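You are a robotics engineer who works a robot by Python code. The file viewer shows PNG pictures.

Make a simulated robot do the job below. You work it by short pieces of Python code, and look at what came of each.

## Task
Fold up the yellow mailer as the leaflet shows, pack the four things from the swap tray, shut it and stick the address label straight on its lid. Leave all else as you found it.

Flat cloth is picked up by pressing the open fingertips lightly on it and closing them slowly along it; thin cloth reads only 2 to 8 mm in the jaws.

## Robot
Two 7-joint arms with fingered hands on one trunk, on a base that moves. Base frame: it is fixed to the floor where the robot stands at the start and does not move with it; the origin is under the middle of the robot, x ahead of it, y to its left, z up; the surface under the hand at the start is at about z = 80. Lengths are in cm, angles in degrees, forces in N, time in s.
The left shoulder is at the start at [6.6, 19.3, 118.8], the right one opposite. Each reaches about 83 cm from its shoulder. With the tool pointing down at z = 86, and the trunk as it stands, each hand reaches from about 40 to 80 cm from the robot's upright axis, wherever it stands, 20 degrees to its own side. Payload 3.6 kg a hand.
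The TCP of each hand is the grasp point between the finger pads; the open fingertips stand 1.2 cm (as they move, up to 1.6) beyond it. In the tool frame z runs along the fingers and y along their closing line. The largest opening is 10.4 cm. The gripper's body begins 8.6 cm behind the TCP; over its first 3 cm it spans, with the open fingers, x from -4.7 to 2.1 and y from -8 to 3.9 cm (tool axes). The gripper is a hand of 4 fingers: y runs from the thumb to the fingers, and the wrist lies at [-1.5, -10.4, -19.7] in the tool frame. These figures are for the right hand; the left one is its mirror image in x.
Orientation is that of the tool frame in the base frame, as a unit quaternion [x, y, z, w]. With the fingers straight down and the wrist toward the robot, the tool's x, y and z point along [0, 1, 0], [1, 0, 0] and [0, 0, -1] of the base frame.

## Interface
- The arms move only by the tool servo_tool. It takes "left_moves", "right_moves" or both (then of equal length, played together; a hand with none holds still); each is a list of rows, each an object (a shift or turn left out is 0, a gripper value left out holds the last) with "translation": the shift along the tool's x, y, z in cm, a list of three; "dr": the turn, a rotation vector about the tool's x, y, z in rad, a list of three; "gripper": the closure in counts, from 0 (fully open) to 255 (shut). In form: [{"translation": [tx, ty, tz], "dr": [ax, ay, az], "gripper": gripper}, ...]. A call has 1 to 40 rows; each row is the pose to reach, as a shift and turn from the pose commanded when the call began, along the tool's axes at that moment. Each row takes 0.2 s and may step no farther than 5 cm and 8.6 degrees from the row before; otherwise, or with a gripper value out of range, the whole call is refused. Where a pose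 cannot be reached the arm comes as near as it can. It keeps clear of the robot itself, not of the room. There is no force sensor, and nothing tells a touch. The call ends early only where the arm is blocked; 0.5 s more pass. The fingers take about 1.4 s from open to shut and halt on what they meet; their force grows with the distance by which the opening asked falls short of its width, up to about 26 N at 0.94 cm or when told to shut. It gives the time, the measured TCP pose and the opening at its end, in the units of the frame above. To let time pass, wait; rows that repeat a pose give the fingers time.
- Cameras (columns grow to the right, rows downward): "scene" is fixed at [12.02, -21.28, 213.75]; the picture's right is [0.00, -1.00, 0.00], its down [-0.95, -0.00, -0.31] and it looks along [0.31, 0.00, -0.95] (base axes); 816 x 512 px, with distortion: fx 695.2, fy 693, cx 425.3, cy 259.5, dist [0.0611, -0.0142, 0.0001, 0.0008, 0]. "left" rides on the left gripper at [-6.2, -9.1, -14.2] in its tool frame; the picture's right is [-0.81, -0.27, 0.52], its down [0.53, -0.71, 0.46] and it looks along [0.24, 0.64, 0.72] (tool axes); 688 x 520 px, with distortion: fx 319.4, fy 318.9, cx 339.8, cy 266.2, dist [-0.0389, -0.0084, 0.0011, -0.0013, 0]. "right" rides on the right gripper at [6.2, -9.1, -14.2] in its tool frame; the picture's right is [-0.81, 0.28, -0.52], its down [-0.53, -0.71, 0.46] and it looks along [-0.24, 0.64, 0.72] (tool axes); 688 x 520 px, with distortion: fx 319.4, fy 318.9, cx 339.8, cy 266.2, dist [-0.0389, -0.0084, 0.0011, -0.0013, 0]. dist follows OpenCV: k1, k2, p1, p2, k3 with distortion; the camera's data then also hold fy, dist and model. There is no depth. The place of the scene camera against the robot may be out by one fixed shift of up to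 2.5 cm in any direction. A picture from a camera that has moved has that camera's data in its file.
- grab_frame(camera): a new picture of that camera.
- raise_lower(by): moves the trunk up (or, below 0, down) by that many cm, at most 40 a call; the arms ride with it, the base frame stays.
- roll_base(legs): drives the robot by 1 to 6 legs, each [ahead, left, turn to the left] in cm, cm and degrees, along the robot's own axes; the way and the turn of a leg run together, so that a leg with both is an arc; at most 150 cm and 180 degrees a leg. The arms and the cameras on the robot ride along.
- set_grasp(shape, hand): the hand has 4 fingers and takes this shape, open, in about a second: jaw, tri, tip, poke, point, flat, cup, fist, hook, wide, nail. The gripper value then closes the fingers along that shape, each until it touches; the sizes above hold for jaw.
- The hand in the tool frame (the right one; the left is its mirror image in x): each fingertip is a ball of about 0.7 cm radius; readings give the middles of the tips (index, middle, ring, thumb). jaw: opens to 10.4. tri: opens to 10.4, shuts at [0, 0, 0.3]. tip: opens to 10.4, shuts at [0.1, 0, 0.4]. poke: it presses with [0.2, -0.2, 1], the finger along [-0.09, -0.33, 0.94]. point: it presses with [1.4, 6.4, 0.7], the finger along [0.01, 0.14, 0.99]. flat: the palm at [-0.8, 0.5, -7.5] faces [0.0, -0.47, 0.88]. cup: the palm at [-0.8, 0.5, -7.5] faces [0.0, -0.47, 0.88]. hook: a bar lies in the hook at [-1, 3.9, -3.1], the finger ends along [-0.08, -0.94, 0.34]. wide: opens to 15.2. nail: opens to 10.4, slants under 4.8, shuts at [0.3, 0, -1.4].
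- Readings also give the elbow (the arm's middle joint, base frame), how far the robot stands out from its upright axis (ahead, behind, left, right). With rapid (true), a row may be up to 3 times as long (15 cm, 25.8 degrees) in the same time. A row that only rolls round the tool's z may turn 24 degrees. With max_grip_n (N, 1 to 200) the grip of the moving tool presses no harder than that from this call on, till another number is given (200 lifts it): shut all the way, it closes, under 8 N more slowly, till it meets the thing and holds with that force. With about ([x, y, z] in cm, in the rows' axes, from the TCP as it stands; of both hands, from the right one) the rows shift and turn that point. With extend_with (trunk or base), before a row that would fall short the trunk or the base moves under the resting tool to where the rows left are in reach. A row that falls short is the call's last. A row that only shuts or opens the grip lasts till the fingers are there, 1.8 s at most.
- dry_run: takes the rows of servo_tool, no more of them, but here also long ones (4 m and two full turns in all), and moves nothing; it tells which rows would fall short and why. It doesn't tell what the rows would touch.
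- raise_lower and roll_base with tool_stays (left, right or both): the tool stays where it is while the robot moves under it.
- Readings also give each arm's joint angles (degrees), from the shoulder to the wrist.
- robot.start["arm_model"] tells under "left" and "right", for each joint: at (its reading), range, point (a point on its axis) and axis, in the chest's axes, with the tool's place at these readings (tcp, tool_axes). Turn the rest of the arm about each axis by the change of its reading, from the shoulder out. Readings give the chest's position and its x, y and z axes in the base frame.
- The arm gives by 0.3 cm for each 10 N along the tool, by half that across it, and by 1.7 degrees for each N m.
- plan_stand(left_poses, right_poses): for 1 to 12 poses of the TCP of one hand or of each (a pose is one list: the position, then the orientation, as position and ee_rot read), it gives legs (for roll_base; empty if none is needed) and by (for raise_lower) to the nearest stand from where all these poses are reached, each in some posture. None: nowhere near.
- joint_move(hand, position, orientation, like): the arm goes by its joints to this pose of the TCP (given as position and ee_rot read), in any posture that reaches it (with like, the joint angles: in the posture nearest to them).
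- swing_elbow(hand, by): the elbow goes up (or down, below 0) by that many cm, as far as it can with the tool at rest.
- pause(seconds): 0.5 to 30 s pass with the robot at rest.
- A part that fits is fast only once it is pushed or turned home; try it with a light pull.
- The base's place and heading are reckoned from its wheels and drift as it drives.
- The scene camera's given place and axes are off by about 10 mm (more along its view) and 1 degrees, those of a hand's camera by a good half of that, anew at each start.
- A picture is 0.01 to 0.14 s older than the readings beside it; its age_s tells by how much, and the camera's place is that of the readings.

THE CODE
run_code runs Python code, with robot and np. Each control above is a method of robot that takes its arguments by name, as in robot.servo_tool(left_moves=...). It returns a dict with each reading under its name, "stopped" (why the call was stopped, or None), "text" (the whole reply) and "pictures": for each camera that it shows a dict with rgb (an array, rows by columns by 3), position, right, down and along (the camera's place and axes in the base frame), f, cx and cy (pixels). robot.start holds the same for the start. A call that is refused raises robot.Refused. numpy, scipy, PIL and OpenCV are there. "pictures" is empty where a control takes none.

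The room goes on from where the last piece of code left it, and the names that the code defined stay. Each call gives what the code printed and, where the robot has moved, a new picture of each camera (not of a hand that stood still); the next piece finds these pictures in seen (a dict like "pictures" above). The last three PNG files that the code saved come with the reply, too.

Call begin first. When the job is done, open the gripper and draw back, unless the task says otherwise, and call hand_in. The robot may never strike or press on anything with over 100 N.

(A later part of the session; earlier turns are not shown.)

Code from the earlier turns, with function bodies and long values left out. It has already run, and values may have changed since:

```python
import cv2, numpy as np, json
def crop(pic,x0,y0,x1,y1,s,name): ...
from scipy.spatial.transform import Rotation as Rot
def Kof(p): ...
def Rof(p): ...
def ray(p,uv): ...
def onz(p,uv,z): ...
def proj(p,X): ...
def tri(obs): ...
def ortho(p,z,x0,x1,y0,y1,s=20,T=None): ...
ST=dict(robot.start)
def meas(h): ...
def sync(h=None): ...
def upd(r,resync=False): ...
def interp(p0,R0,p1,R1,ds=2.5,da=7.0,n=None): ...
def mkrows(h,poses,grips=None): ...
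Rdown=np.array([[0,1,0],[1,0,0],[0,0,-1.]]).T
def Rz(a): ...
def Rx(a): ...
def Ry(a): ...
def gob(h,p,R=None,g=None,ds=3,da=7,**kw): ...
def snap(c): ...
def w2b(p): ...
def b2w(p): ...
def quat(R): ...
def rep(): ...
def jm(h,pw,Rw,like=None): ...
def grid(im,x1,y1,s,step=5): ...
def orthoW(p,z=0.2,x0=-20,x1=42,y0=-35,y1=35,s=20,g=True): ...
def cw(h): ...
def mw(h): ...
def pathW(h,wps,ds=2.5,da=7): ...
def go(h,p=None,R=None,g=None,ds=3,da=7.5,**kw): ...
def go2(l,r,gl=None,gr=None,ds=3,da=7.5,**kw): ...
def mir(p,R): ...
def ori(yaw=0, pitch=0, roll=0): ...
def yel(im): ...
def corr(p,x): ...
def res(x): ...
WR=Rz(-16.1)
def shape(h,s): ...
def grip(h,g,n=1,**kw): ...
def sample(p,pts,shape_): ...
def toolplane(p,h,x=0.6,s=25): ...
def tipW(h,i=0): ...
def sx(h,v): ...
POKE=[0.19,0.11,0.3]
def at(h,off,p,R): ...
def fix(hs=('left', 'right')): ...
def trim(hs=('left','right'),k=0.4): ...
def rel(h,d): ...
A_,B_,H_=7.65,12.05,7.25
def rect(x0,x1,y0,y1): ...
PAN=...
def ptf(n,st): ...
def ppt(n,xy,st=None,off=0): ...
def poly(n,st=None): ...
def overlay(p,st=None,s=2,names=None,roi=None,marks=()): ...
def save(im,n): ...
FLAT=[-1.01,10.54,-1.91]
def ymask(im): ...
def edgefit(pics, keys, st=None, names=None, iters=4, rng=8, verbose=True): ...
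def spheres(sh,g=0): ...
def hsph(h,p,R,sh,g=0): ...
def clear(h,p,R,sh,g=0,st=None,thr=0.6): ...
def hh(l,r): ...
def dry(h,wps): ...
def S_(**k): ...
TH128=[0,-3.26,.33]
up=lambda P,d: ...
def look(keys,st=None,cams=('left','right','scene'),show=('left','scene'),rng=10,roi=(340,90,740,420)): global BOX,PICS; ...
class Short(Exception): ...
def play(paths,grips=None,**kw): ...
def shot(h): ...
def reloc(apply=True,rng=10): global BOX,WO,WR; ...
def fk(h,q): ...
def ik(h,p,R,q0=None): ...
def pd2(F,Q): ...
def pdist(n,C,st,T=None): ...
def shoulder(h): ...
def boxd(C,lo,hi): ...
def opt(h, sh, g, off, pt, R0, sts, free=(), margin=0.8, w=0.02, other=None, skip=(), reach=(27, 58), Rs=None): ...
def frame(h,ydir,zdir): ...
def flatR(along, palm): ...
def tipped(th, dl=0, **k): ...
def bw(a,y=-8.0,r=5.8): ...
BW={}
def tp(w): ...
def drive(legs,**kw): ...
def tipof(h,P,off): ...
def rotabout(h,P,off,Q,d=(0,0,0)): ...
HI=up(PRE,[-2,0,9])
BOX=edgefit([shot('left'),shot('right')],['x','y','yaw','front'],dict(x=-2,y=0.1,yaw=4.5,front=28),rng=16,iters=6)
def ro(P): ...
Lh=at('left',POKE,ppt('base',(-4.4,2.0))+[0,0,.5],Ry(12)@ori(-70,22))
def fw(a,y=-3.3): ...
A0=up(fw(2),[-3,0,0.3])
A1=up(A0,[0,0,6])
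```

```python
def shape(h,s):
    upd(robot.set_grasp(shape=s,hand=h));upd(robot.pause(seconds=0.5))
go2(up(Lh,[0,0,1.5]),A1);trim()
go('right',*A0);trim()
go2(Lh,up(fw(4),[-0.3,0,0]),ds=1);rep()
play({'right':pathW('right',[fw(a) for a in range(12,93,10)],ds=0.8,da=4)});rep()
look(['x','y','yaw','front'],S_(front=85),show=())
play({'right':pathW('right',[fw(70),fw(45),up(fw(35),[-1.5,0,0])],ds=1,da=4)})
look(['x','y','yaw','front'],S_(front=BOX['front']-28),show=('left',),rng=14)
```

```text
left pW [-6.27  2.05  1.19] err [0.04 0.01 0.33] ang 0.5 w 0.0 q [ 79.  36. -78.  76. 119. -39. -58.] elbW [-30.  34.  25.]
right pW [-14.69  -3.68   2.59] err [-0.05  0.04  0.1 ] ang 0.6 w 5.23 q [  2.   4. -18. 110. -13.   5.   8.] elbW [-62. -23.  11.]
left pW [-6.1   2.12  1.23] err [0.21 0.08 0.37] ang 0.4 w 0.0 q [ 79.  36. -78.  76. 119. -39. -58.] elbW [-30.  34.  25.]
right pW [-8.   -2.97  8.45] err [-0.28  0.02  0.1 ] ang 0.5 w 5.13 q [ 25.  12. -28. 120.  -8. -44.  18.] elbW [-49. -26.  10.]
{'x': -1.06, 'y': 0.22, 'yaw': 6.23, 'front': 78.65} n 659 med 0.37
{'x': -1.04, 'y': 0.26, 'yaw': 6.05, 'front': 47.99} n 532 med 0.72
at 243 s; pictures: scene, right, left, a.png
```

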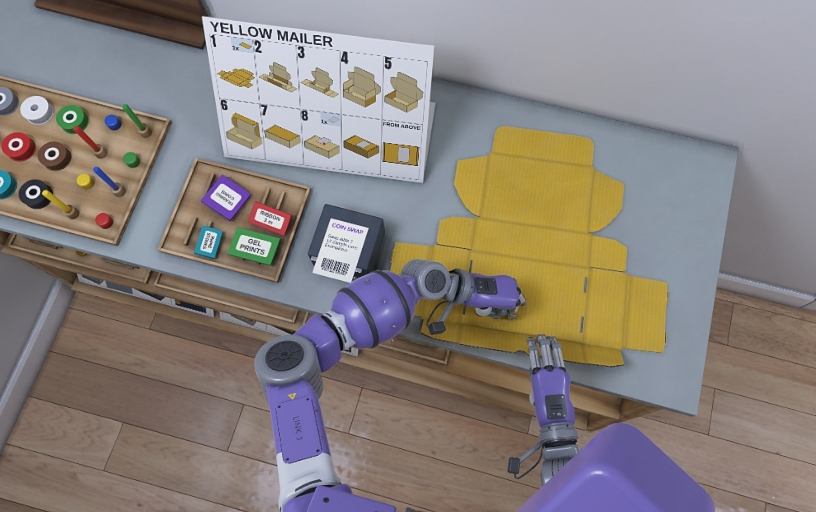

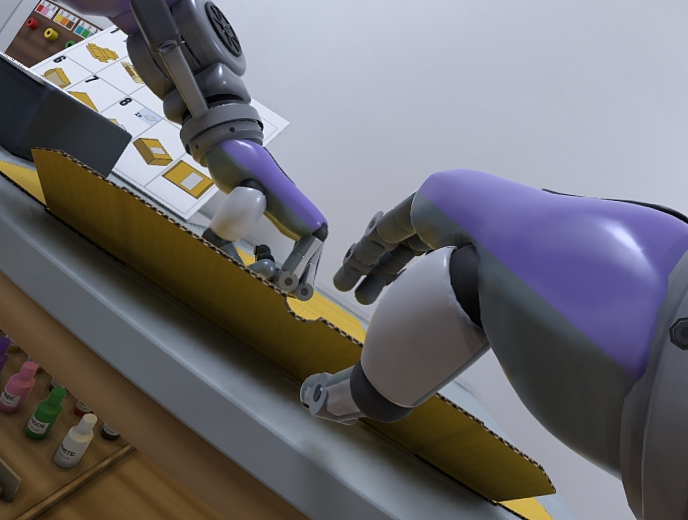

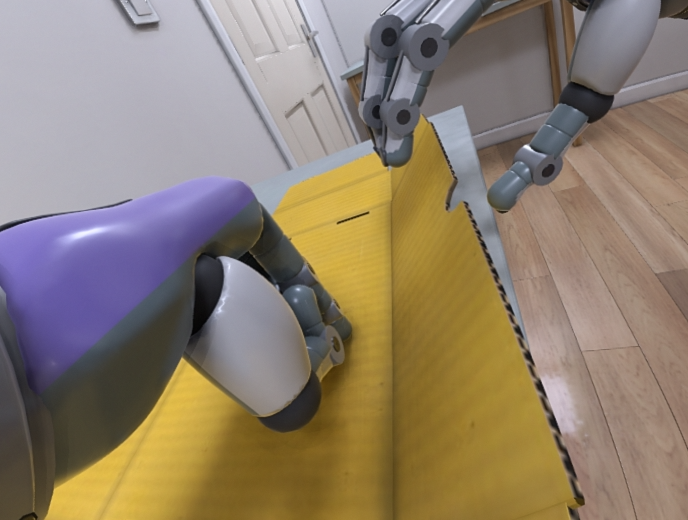

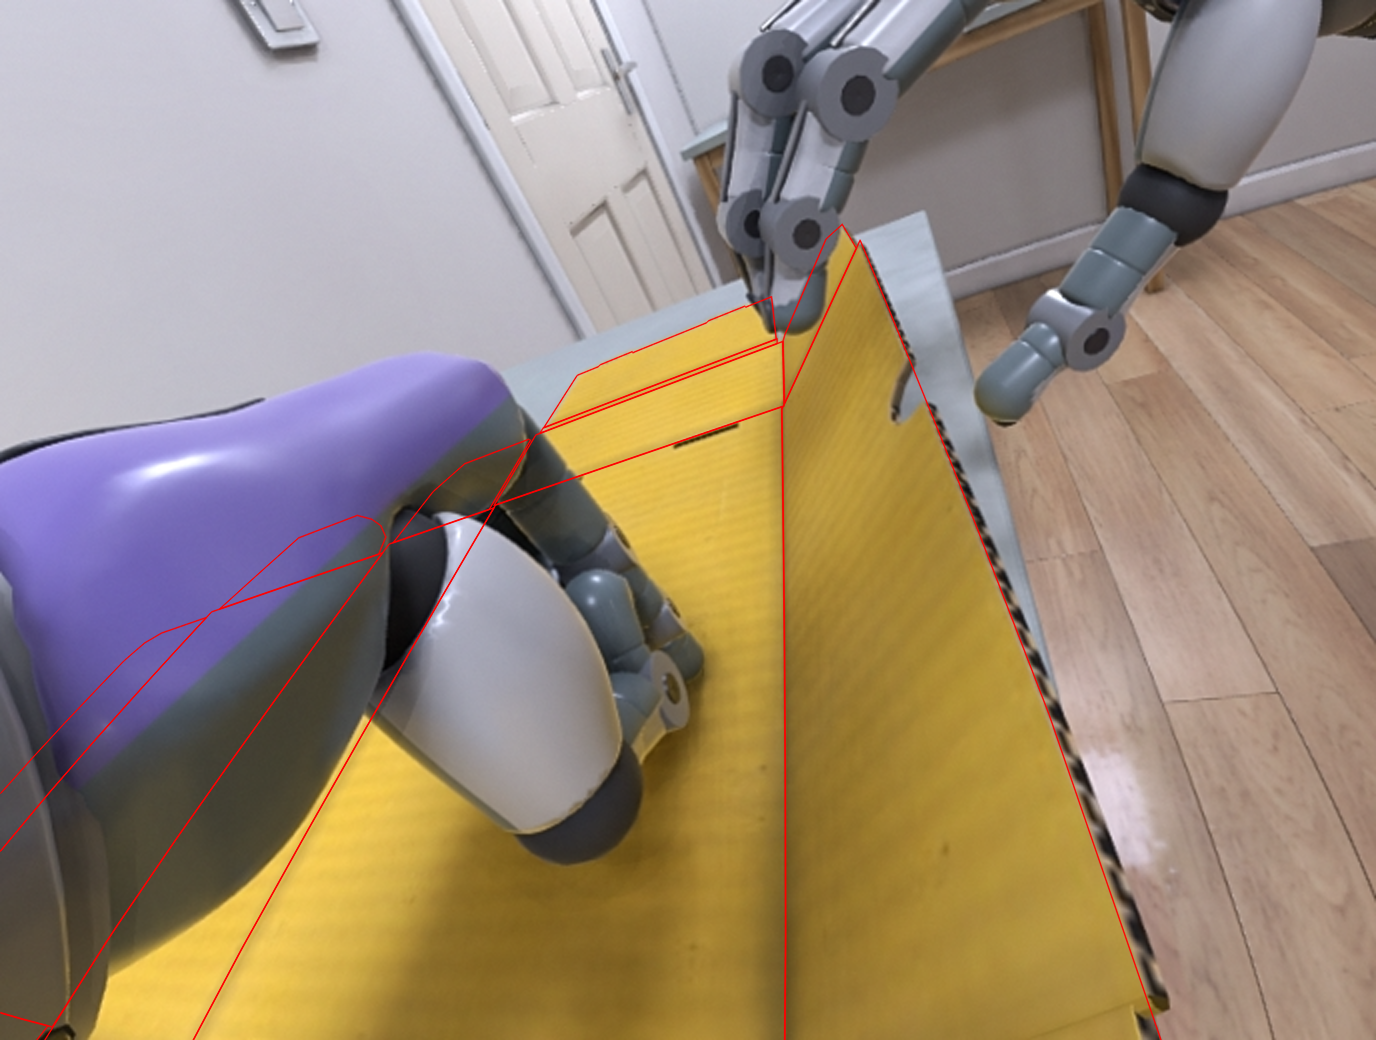

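```python
go('left',*up(cw('left'),[1,2,8]));go('left',[-6,18,14],ori(-45,0));trim()
def pinchR(n,st=None,flip=False):
    # tool y = inner normal of the panel, tool z toward its crease
    R,_=ptf(n,st or BOX);F=np.array(PAN[n][3],float);o=np.array(PAN[n][1],float);ax=np.array(PAN[n][2],float)
    out=np.array([-ax[1],ax[0]]);return frame(None,R[:,2]*(-1 if flip else 1),R@np.r_[-out,0])
Rp=pinchR('front');G=at('right',[0,-0.1,0.3],ppt('front',(-A_-5.5,-3.0)),Rp)
print(G[0],Rot.from_matrix(Rp@Rdown.T).as_euler('ZXY',degrees=True),clear('right',*G,'jaw',128))
go('right',*up(G,-Rp[:,2]*1.5));trim('right');go('right',*G)
grip('right',255,max_grip_n=8);rep();print(ST['right_fingertips'])
look(['x','y','yaw','front'],show=('left',))
```

```text
[-12.12  -3.93   4.53] [  6.05   0.   -42.01] []
left pW [-5.91 17.83 14.17] err [ 0.05 -0.11  0.1 ] ang 0.1 w 0.0 q [106.  61. -90. 104.  85. -46.  -3.] elbW [-35.  44.  38.]
right pW [-12.18  -3.88   4.62] err [-0.06  0.05  0.09] ang 0.3 w 0.13 q [ 17.  15. -40. 117. -55. -43.  61.] elbW [-54. -27.  10.]
[[0.54, 0.44, 0.41], [-1.16, 0.51, 0.4], [-2.72, 0.38, 0.0], [-0.03, -1.25, 0.3]]
{'x': -1.13, 'y': 0.2, 'yaw': 6.24, 'front': 46.05} n 619 med 0.64
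at 250 s; pictures: scene, right, left, a.png
```

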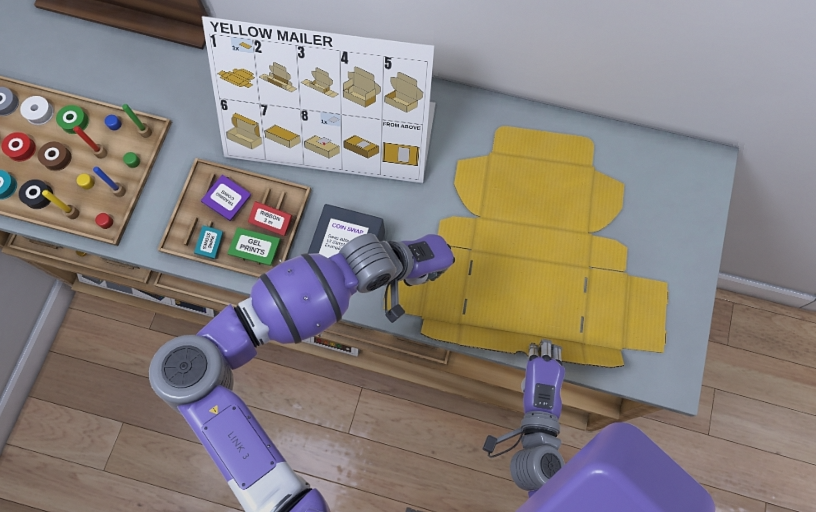

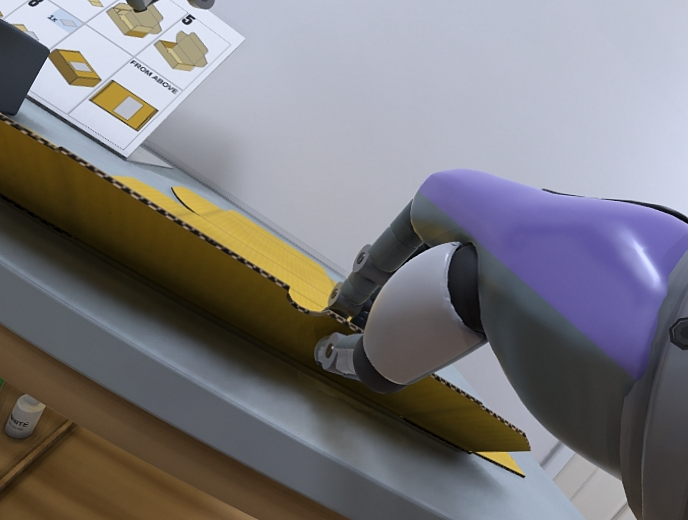

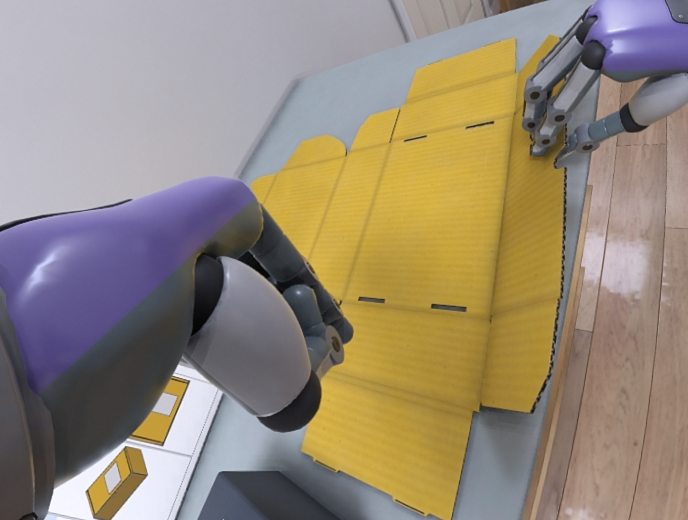

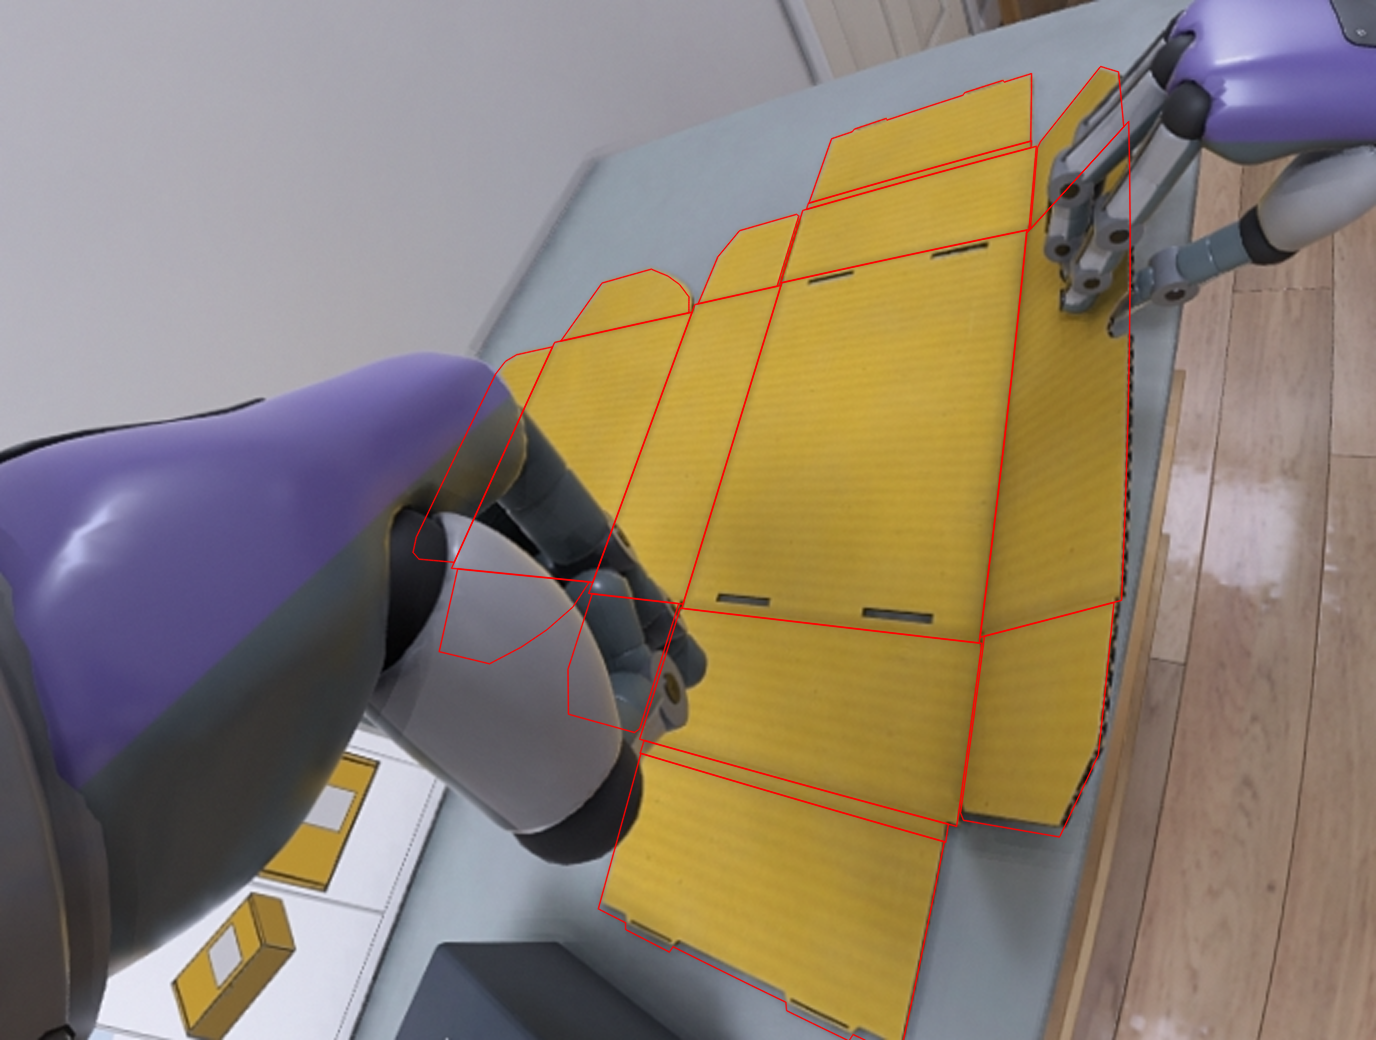

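```python
def carry(h,x,y,yaw,dz=0,ds=1.0,da=2.5):
    p,R=cw(h);Q=Rz(yaw-BOX['yaw']);c=np.array([BOX['x'],BOX['y'],0])
    go(h,Q@(p-c)+[x,y,dz],Q@R,ds=ds,da=da);BOX.update(x=x,y=y,yaw=yaw)
carry('right',-5,-1.5,0)
look(['x','y','yaw','front'],show=(),rng=14)
drive([[-7,0,0]]);BOX['x']-=7
reloc(rng=14)
look(['x','y','yaw','front'],show=('left','scene'),rng=14);rep()
```

```text
{'x': -5.18, 'y': -0.97, 'yaw': 2.34, 'front': 45.12} n 654 med 0.76
[-14.95, -25.96, -15.1] None chestW [-60.91  -2.01  41.15]
{'x': -11.9, 'y': -1.7, 'yaw': -1.31} n 238 med 0.41
{'x': -11.91, 'y': -1.82, 'yaw': -1.33} n 456 med 0.88
{'x': -11.9, 'y': -1.7, 'yaw': -1.31, 'front': 45.08} n 702 med 0.66
left pW [-13.12  18.03  14.08] err [0. 0. 0.] ang 0.0 w 0.0 q [106.  61. -90. 104.  85. -46.  -3.] elbW [-42.  44.  38.]
right pW [-23.61  -4.27   4.6 ] err [0. 0. 0.] ang 0.0 w 0.24 q [  8.  12. -42. 120. -68. -48.  65.] elbW [-65. -25.  10.]
at 253 s; pictures: scene, right, left, a.png, b.png
```

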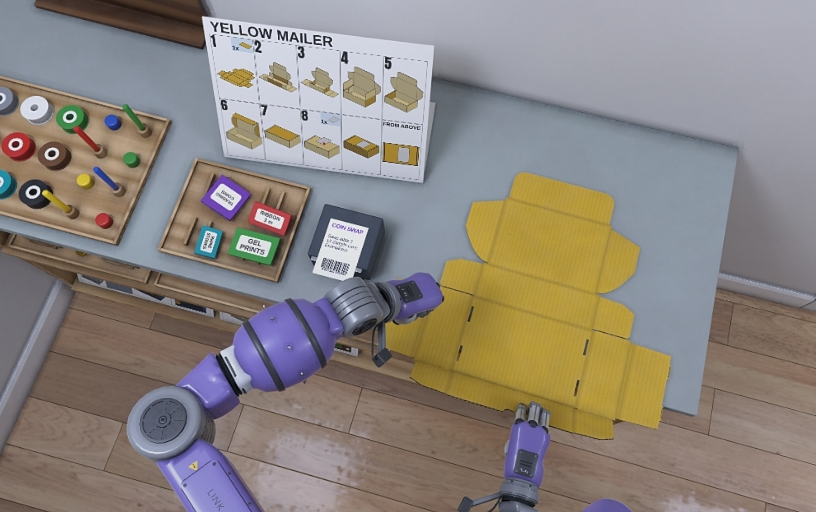

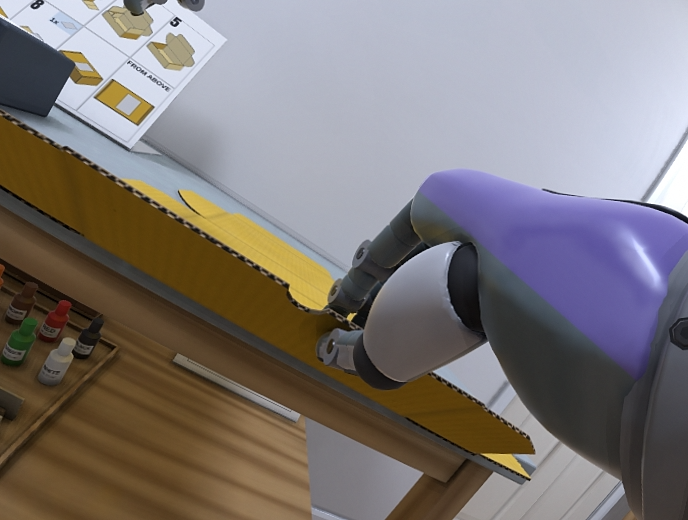

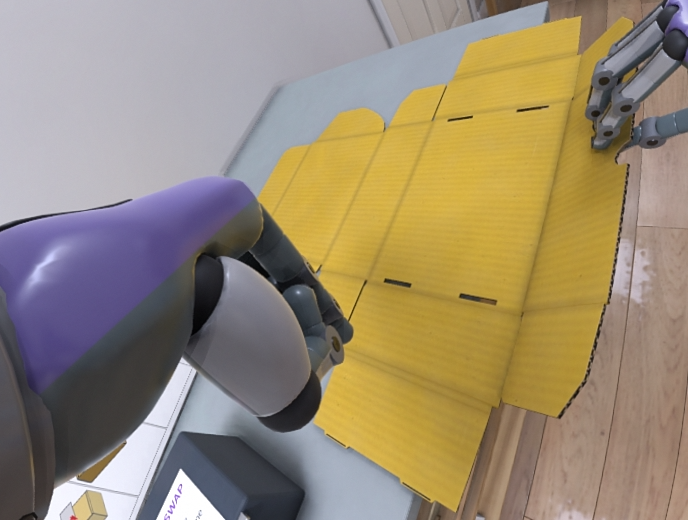

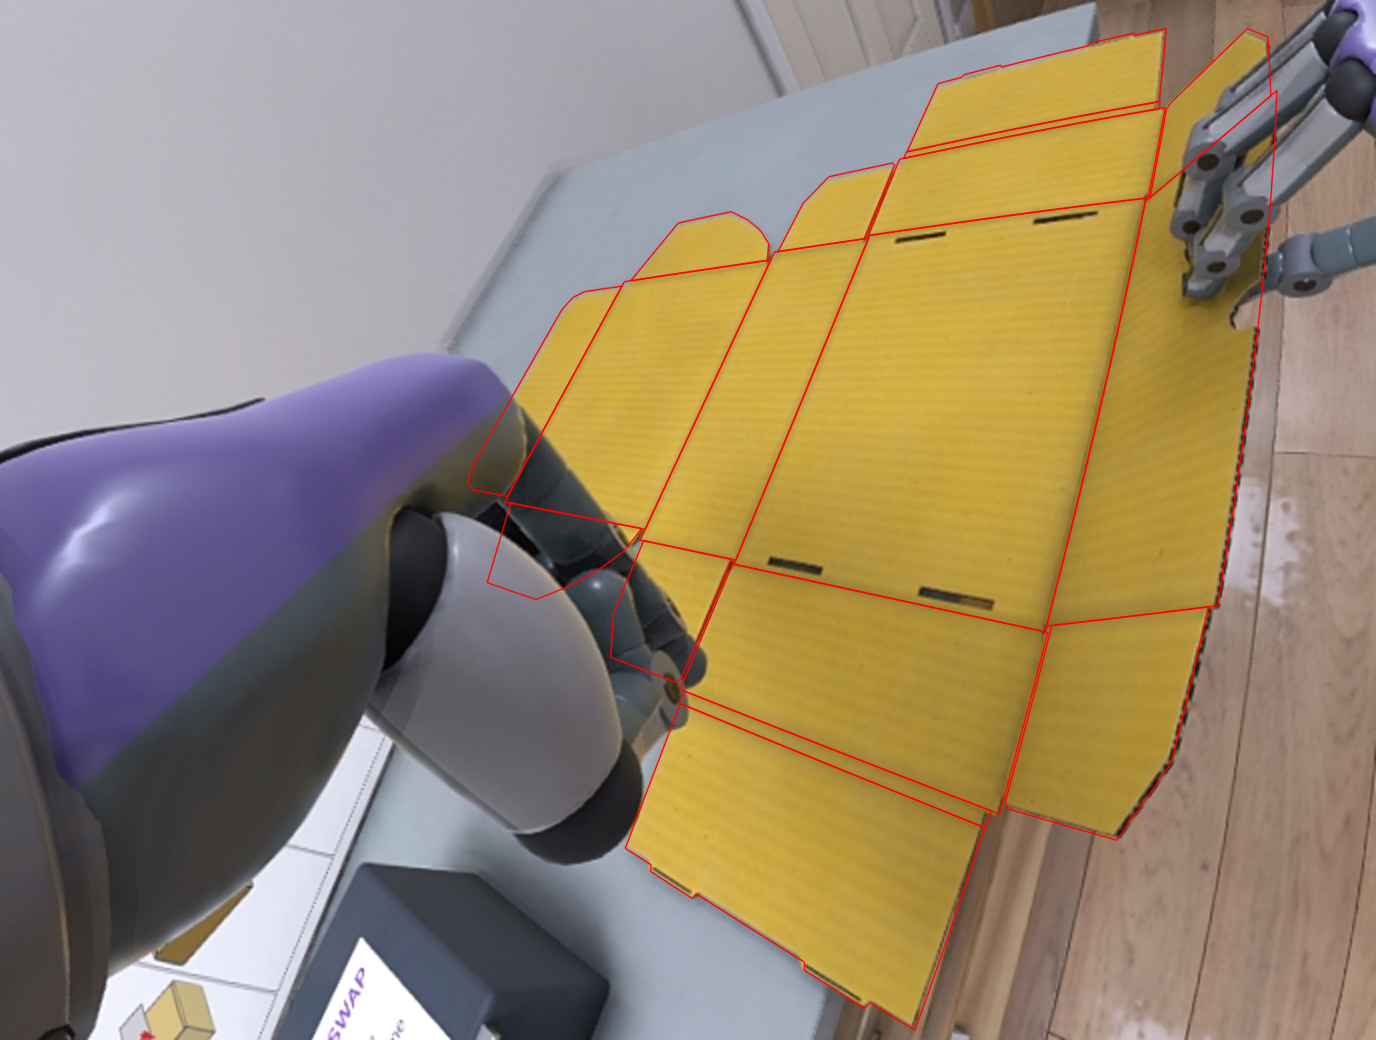

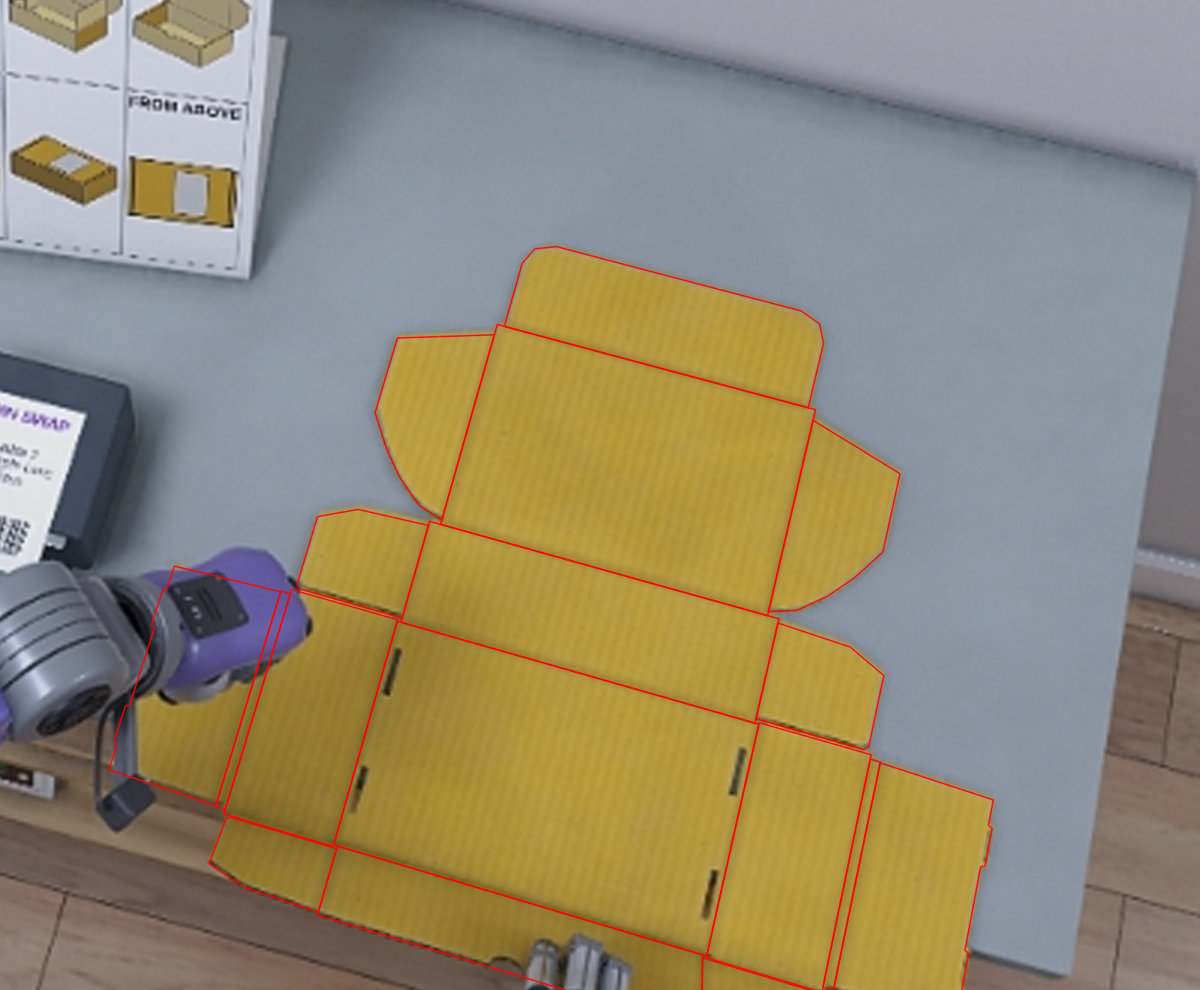

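```python
grip('right',128,max_grip_n=200)
p,R=cw('right');go('right',p-R[:,2]*3+[0,0,0.5]);go('right',[-18,-16,13],ori(35,15));rep()
upd(robot.swing_elbow(hand='right',by=20));sync('right');rep()
go2(([-12,18,16],ori(-45,-5)),([-10,-20,17],ori(50,0)))
drive([[14,-4.5,0],[0,0,10]],tool_stays='both');reloc(rng=14)
look(['x','y','yaw','front'],show=('right',));rep()
```

```text
left pW [-13.12  18.04  14.06] err [ 0.01  0.01 -0.02] ang 0.0 w 0.0 q [106.  61. -90. 104.  85. -46.  -3.] elbW [-42.  44.  38.]
right pW [-17.89 -16.    13.25] err [0.11 0.   0.25] ang 0.4 w 5.01 q [ 46.  57. -32. 128.  47. -53.  19.] elbW [-50. -46.  24.]
left pW [-13.11  18.03  14.07] err [ 0.02  0.01 -0.01] ang 0.0 w 0.0 q [106.  61. -91. 104.  85. -46.  -3.] elbW [-42.  44.  38.]
right pW [-17.91 -15.99  13.26] err [0. 0. 0.] ang 0.0 w 5.01 q [ 137.   61. -140.  128.   13.  -26.   83.] elbW [-42. -47.  45.]
[-2.48, -33.64, -4.5] None chestW [-46.84  -5.42  41.06]
{'x': -11.9, 'y': -1.64, 'yaw': -1.54} n 189 med 0.52
{'x': -11.6, 'y': -1.55, 'yaw': -1.15} n 409 med 0.92
{'x': -11.88, 'y': -1.64, 'yaw': -1.53, 'front': 44.61} n 611 med 0.8
left pW [-12.11  18.28  16.11] err [0. 0. 0.] ang 0.0 w 0.0 q [110.  66. -92. 122.  85. -54.   0.] elbW [-40.  44.  39.]
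right pW [-10.05 -19.52  16.71] err [0. 0. 0.] ang 0.0 w 5.01 q [ 161.   83. -148.  138.   72.  -42.   21.] elbW [-30. -53.  43.]
at 267 s; pictures: scene, right, left, a.png
```

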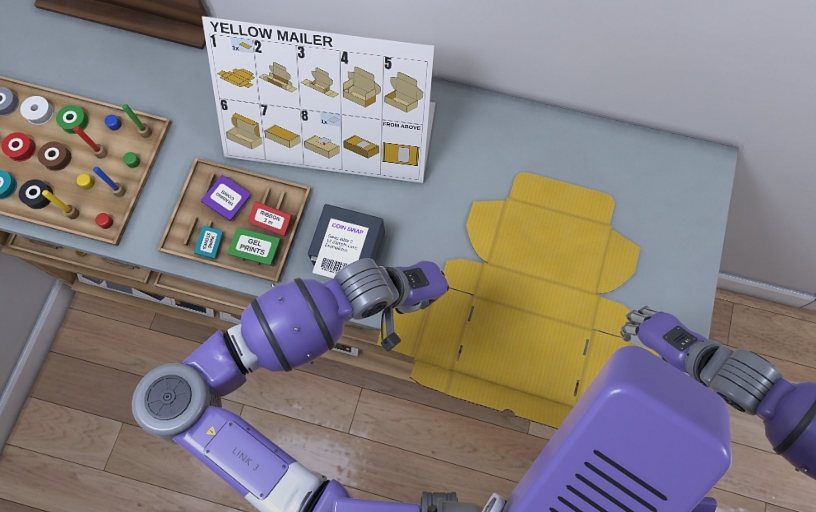

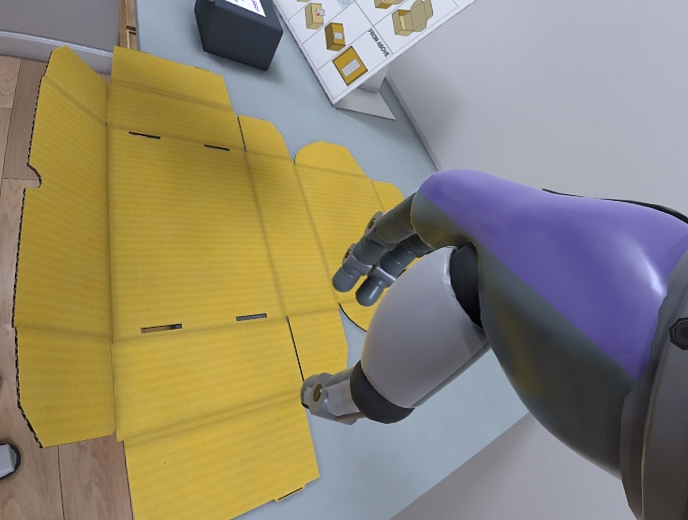

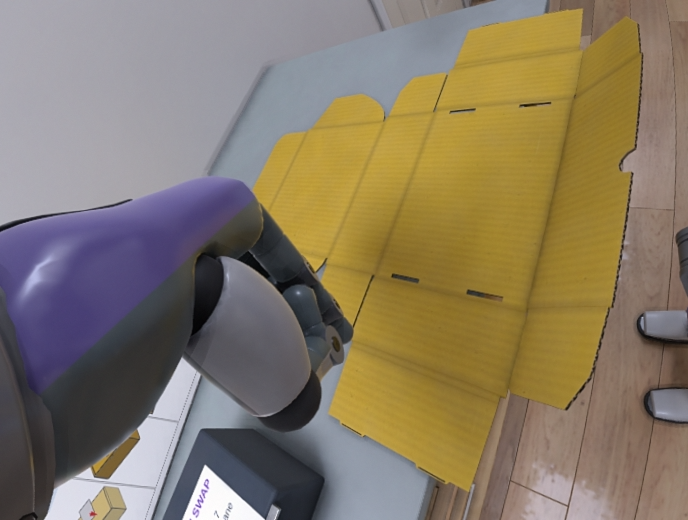

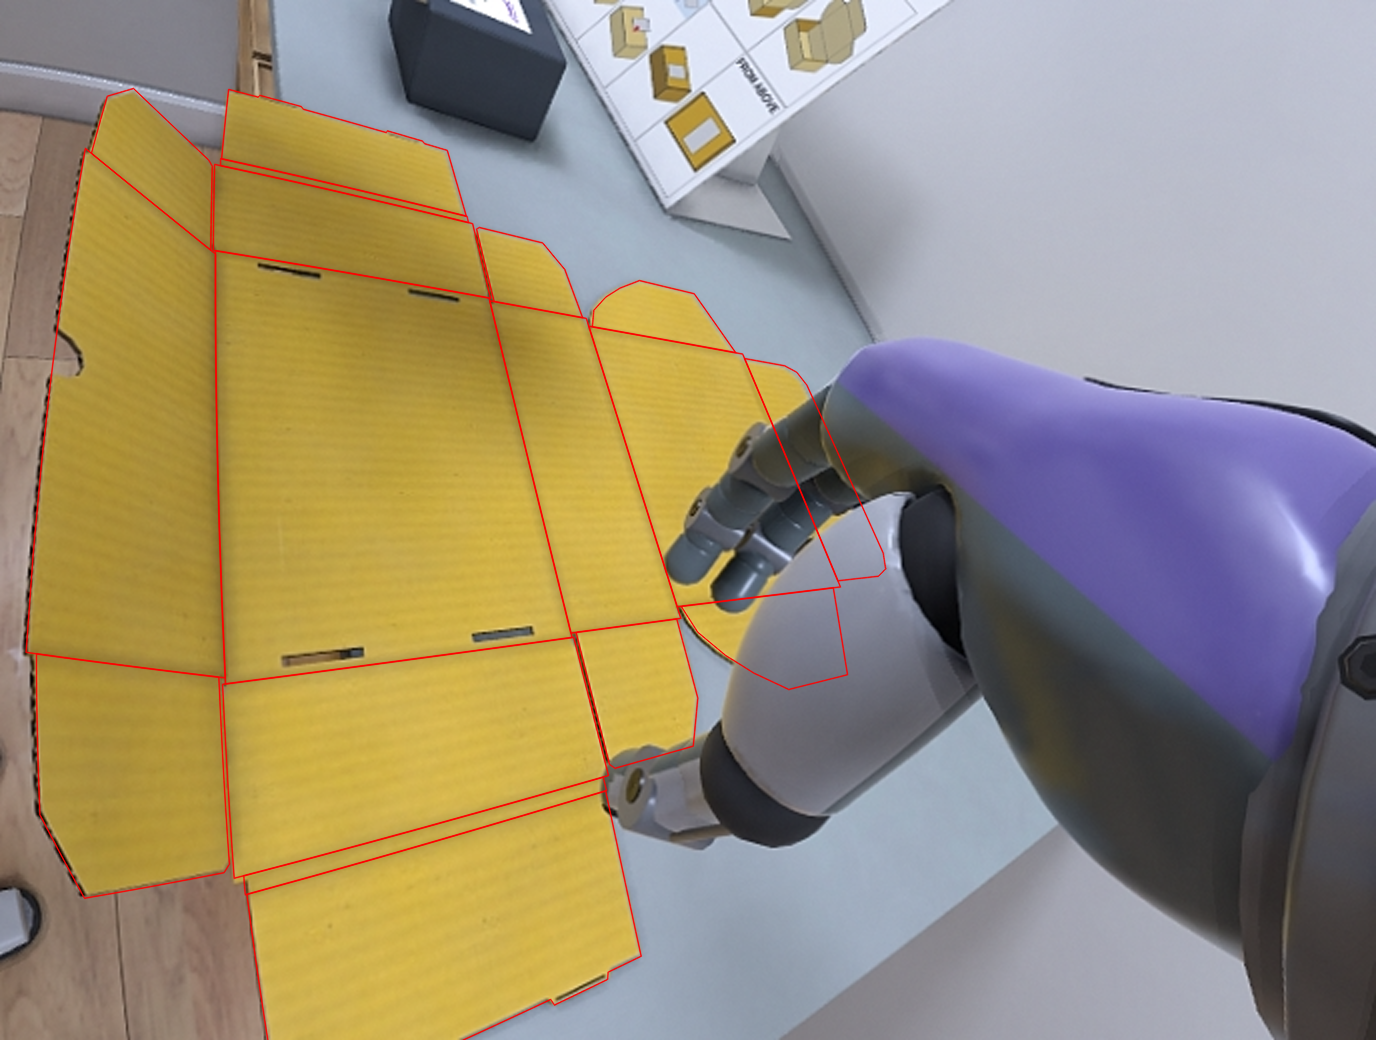

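```python
B0=dict(BOX)
def seesaw(th,**k):
    s=dict(B0);s.update(k);c=np.array([B0['x'],B0['y'],0.15]);pv=np.array([-15.15,B0['y'],0]);c2=pv+Ry(-th)@(c-pv)
    s.update(x=c2[0],z=c2[2]-0.15,pitch=-th);return s
def ss(th): return at('left',POKE,ppt('base',(-6.5,0.5),seesaw(th),off=0.95),Ry(5-th*0.8)@ori(-80,18))
for th in (0,12,25,32): P=ss(th);print(th,P[0],ik('left',*P)[:2],clear('left',*P,'poke',0,seesaw(th,back=-th),thr=1))
def mkBW():
  for a in [28,45,60,75,90,105,120]:
    P0=bw(a,y=-9);pt=P0[0]+P0[1]@np.array(FLAT)
    BW[a]=P=opt('right','flat',0,FLAT,pt,P0[1],[S_(back=a,ebR=np.interp(a,[28,75,90],[18,8,0]))],free=('midT','idxT','ringT'),margin=0.4,reach=(27,58))
    print(a,P[0],ik('right',*P,q0=[65,30,-42,45,135,-91,26])[:2],clear('right',*P,'flat',0,S_(back=a)))
mkBW()
shape('right','flat')
INS=rotabout('right',BW[28],FLAT,Rx(-4),(0,0,0.4));PRE=rotabout('right',INS,FLAT,Rz(-6),(1.5,-12.5,0.5));HI=up(PRE,[-2,0,9])
pp=[(b2w(p),WR.T@R) for p,R in pathW('right',[HI],ds=4,da=8)]
print(len(pp),dry('right',pp+[PRE,INS]+[BW[a] for a in (45,60,75,90,105,120)]))
```

```text
0 [-18.19  -0.74   1.34] (array([ 78.,  46., -90., 111.,  97., -30., -46.]), 0.0) ['base:idxT 0.1', 'front:idxT 0.7']
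12 [-18.39  -0.74   0.67] (array([ 81.,  48., -98., 115.,  87., -19., -45.]), 0.0) ['base:idxT 0.1', 'front:idxT 0.7']
25 [-18.44  -0.74  -0.09] (array([  81.,   49., -104.,  118.,   59.,  -10.,  -28.]), 0.0) ['base:idxT 0.1', 'front:idxT 0.7']
32 [-18.4   -0.75  -0.49] (array([ 73.,  50., -97., 118.,  49., -10., -27.]), 0.0) ['base:idxT 0.1', 'front:idxT 0.7']
28 [ -1.96 -16.93  10.47] (array([ 57.,  37., -37.,  42., 143., -97.,  34.]), 0.0) ['back:midT 0.0', 'lid:idxT -0.1', 'ebR:ring -0.6', 'wR:thbT 0.0', 'table:ring 0.3']
45 [ -5.66 -17.59   9.61] (array([ 51.,  38., -33.,  48., 143., -97.,  12.]), 0.0) ['back:idxT 0.0', 'lid:idxT -0.3', 'ebR:palm -0.8', 'wR:idx 0.0', 'table:wrist 0.4']
60 [ -8.11 -17.86   8.4 ] (array([ 49.,  38., -31.,  51., 140., -97.,  -5.]), 0.0) ['back:idxT -0.0', 'lid:idxT -0.3', 'ebR:palm -0.8', 'wR:idx -0.0', 'table:wrist 0.4']
75 [ -9.9  -17.59   8.59] (array([ 45.,  47., -30.,  71., 132., -87.,  -8.]), 0.0) ['back:idxT -0.0', 'lid:idxT -0.3', 'ebR:palm -0.4', 'wR:idx 0.0']
90 [-12.06 -17.16   7.72] (array([ 36.,  53., -25.,  87., 127., -75., -12.]), 0.0) ['back:idxT 0.0', 'lid:idxT -0.3', 'ebR:palm 0.2', 'wR:idx -0.0']
105 [-13.77 -17.12   5.54] (array([ 25.,  52., -16.,  94., 120., -69., -23.]), 0.0) ['back:idxT 0.0', 'lid:idxT -0.3', 'ebR:palm 0.2', 'wR:idx -0.0']
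120 [-13.99 -18.52   4.88] (array([ 34.,  52., -24.,  86., 123., -79., -31.]), 0.0) ['back:ringT 0.1', 'lid:idxT 0.2', 'wR:thb 0.4']
17 ['every row is in reach']
at 268 s; pictures: scene, right
```

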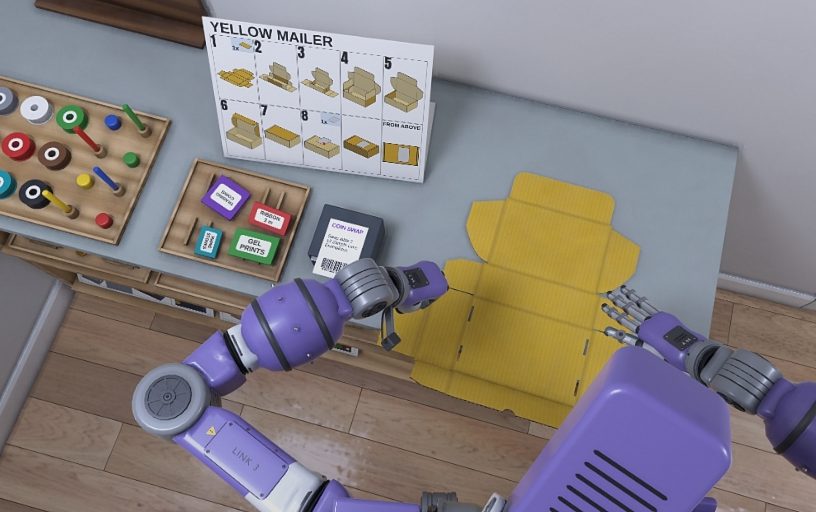

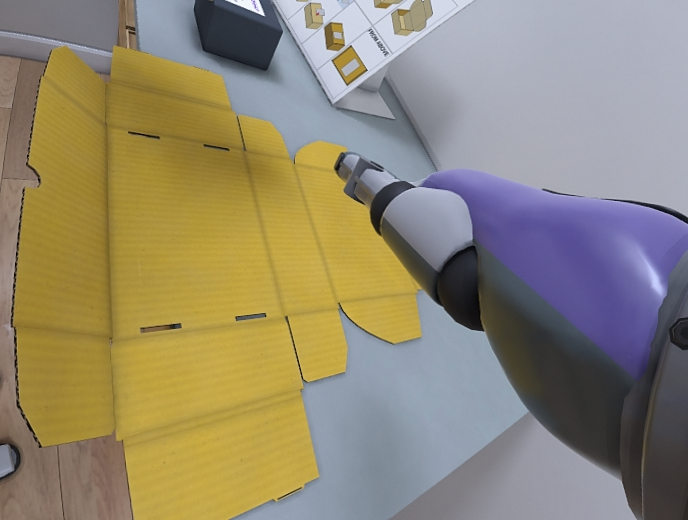

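```python
go('right',*HI);trim('right')
go('right',*up(PRE,[0,0,1.5]));trim('right')
go('left',*up(ss(0),[0,0,7]));trim('left')
go('left',*up(ss(0),[0,0,1]));trim('left')
play({'left':pathW('left',[ss(t) for t in (0,8,16,25)],ds=0.4,da=3)});rep()
look(['x','y','yaw','z','pitch','front','back','lid'],seesaw(22,back=-25,lid=-8),show=('left','right'),rng=14)
```

```text
left pW [-18.52  -0.67   0.04] err [-0.07  0.08  0.13] ang 0.4 w 0.0 q [ 73.  50. -94. 118.  66. -15. -38.] elbW [-37.  39.  25.]
right pW [ -1.07 -28.71  13.17] err [-0.05 -0.14 -0.05] ang 0.1 w 0.0 q [  59.   47.  -37.   34.  146. -106.   33.] elbW [-23. -42.  23.]
{'x': -12.26, 'y': -1.7, 'yaw': -1.43, 'z': 1.84, 'pitch': -21.71, 'front': 45.39, 'back': -3.04, 'lid': -3.29} n 585 med 0.8
at 280 s; pictures: scene, right, left, a.png, b.png
```

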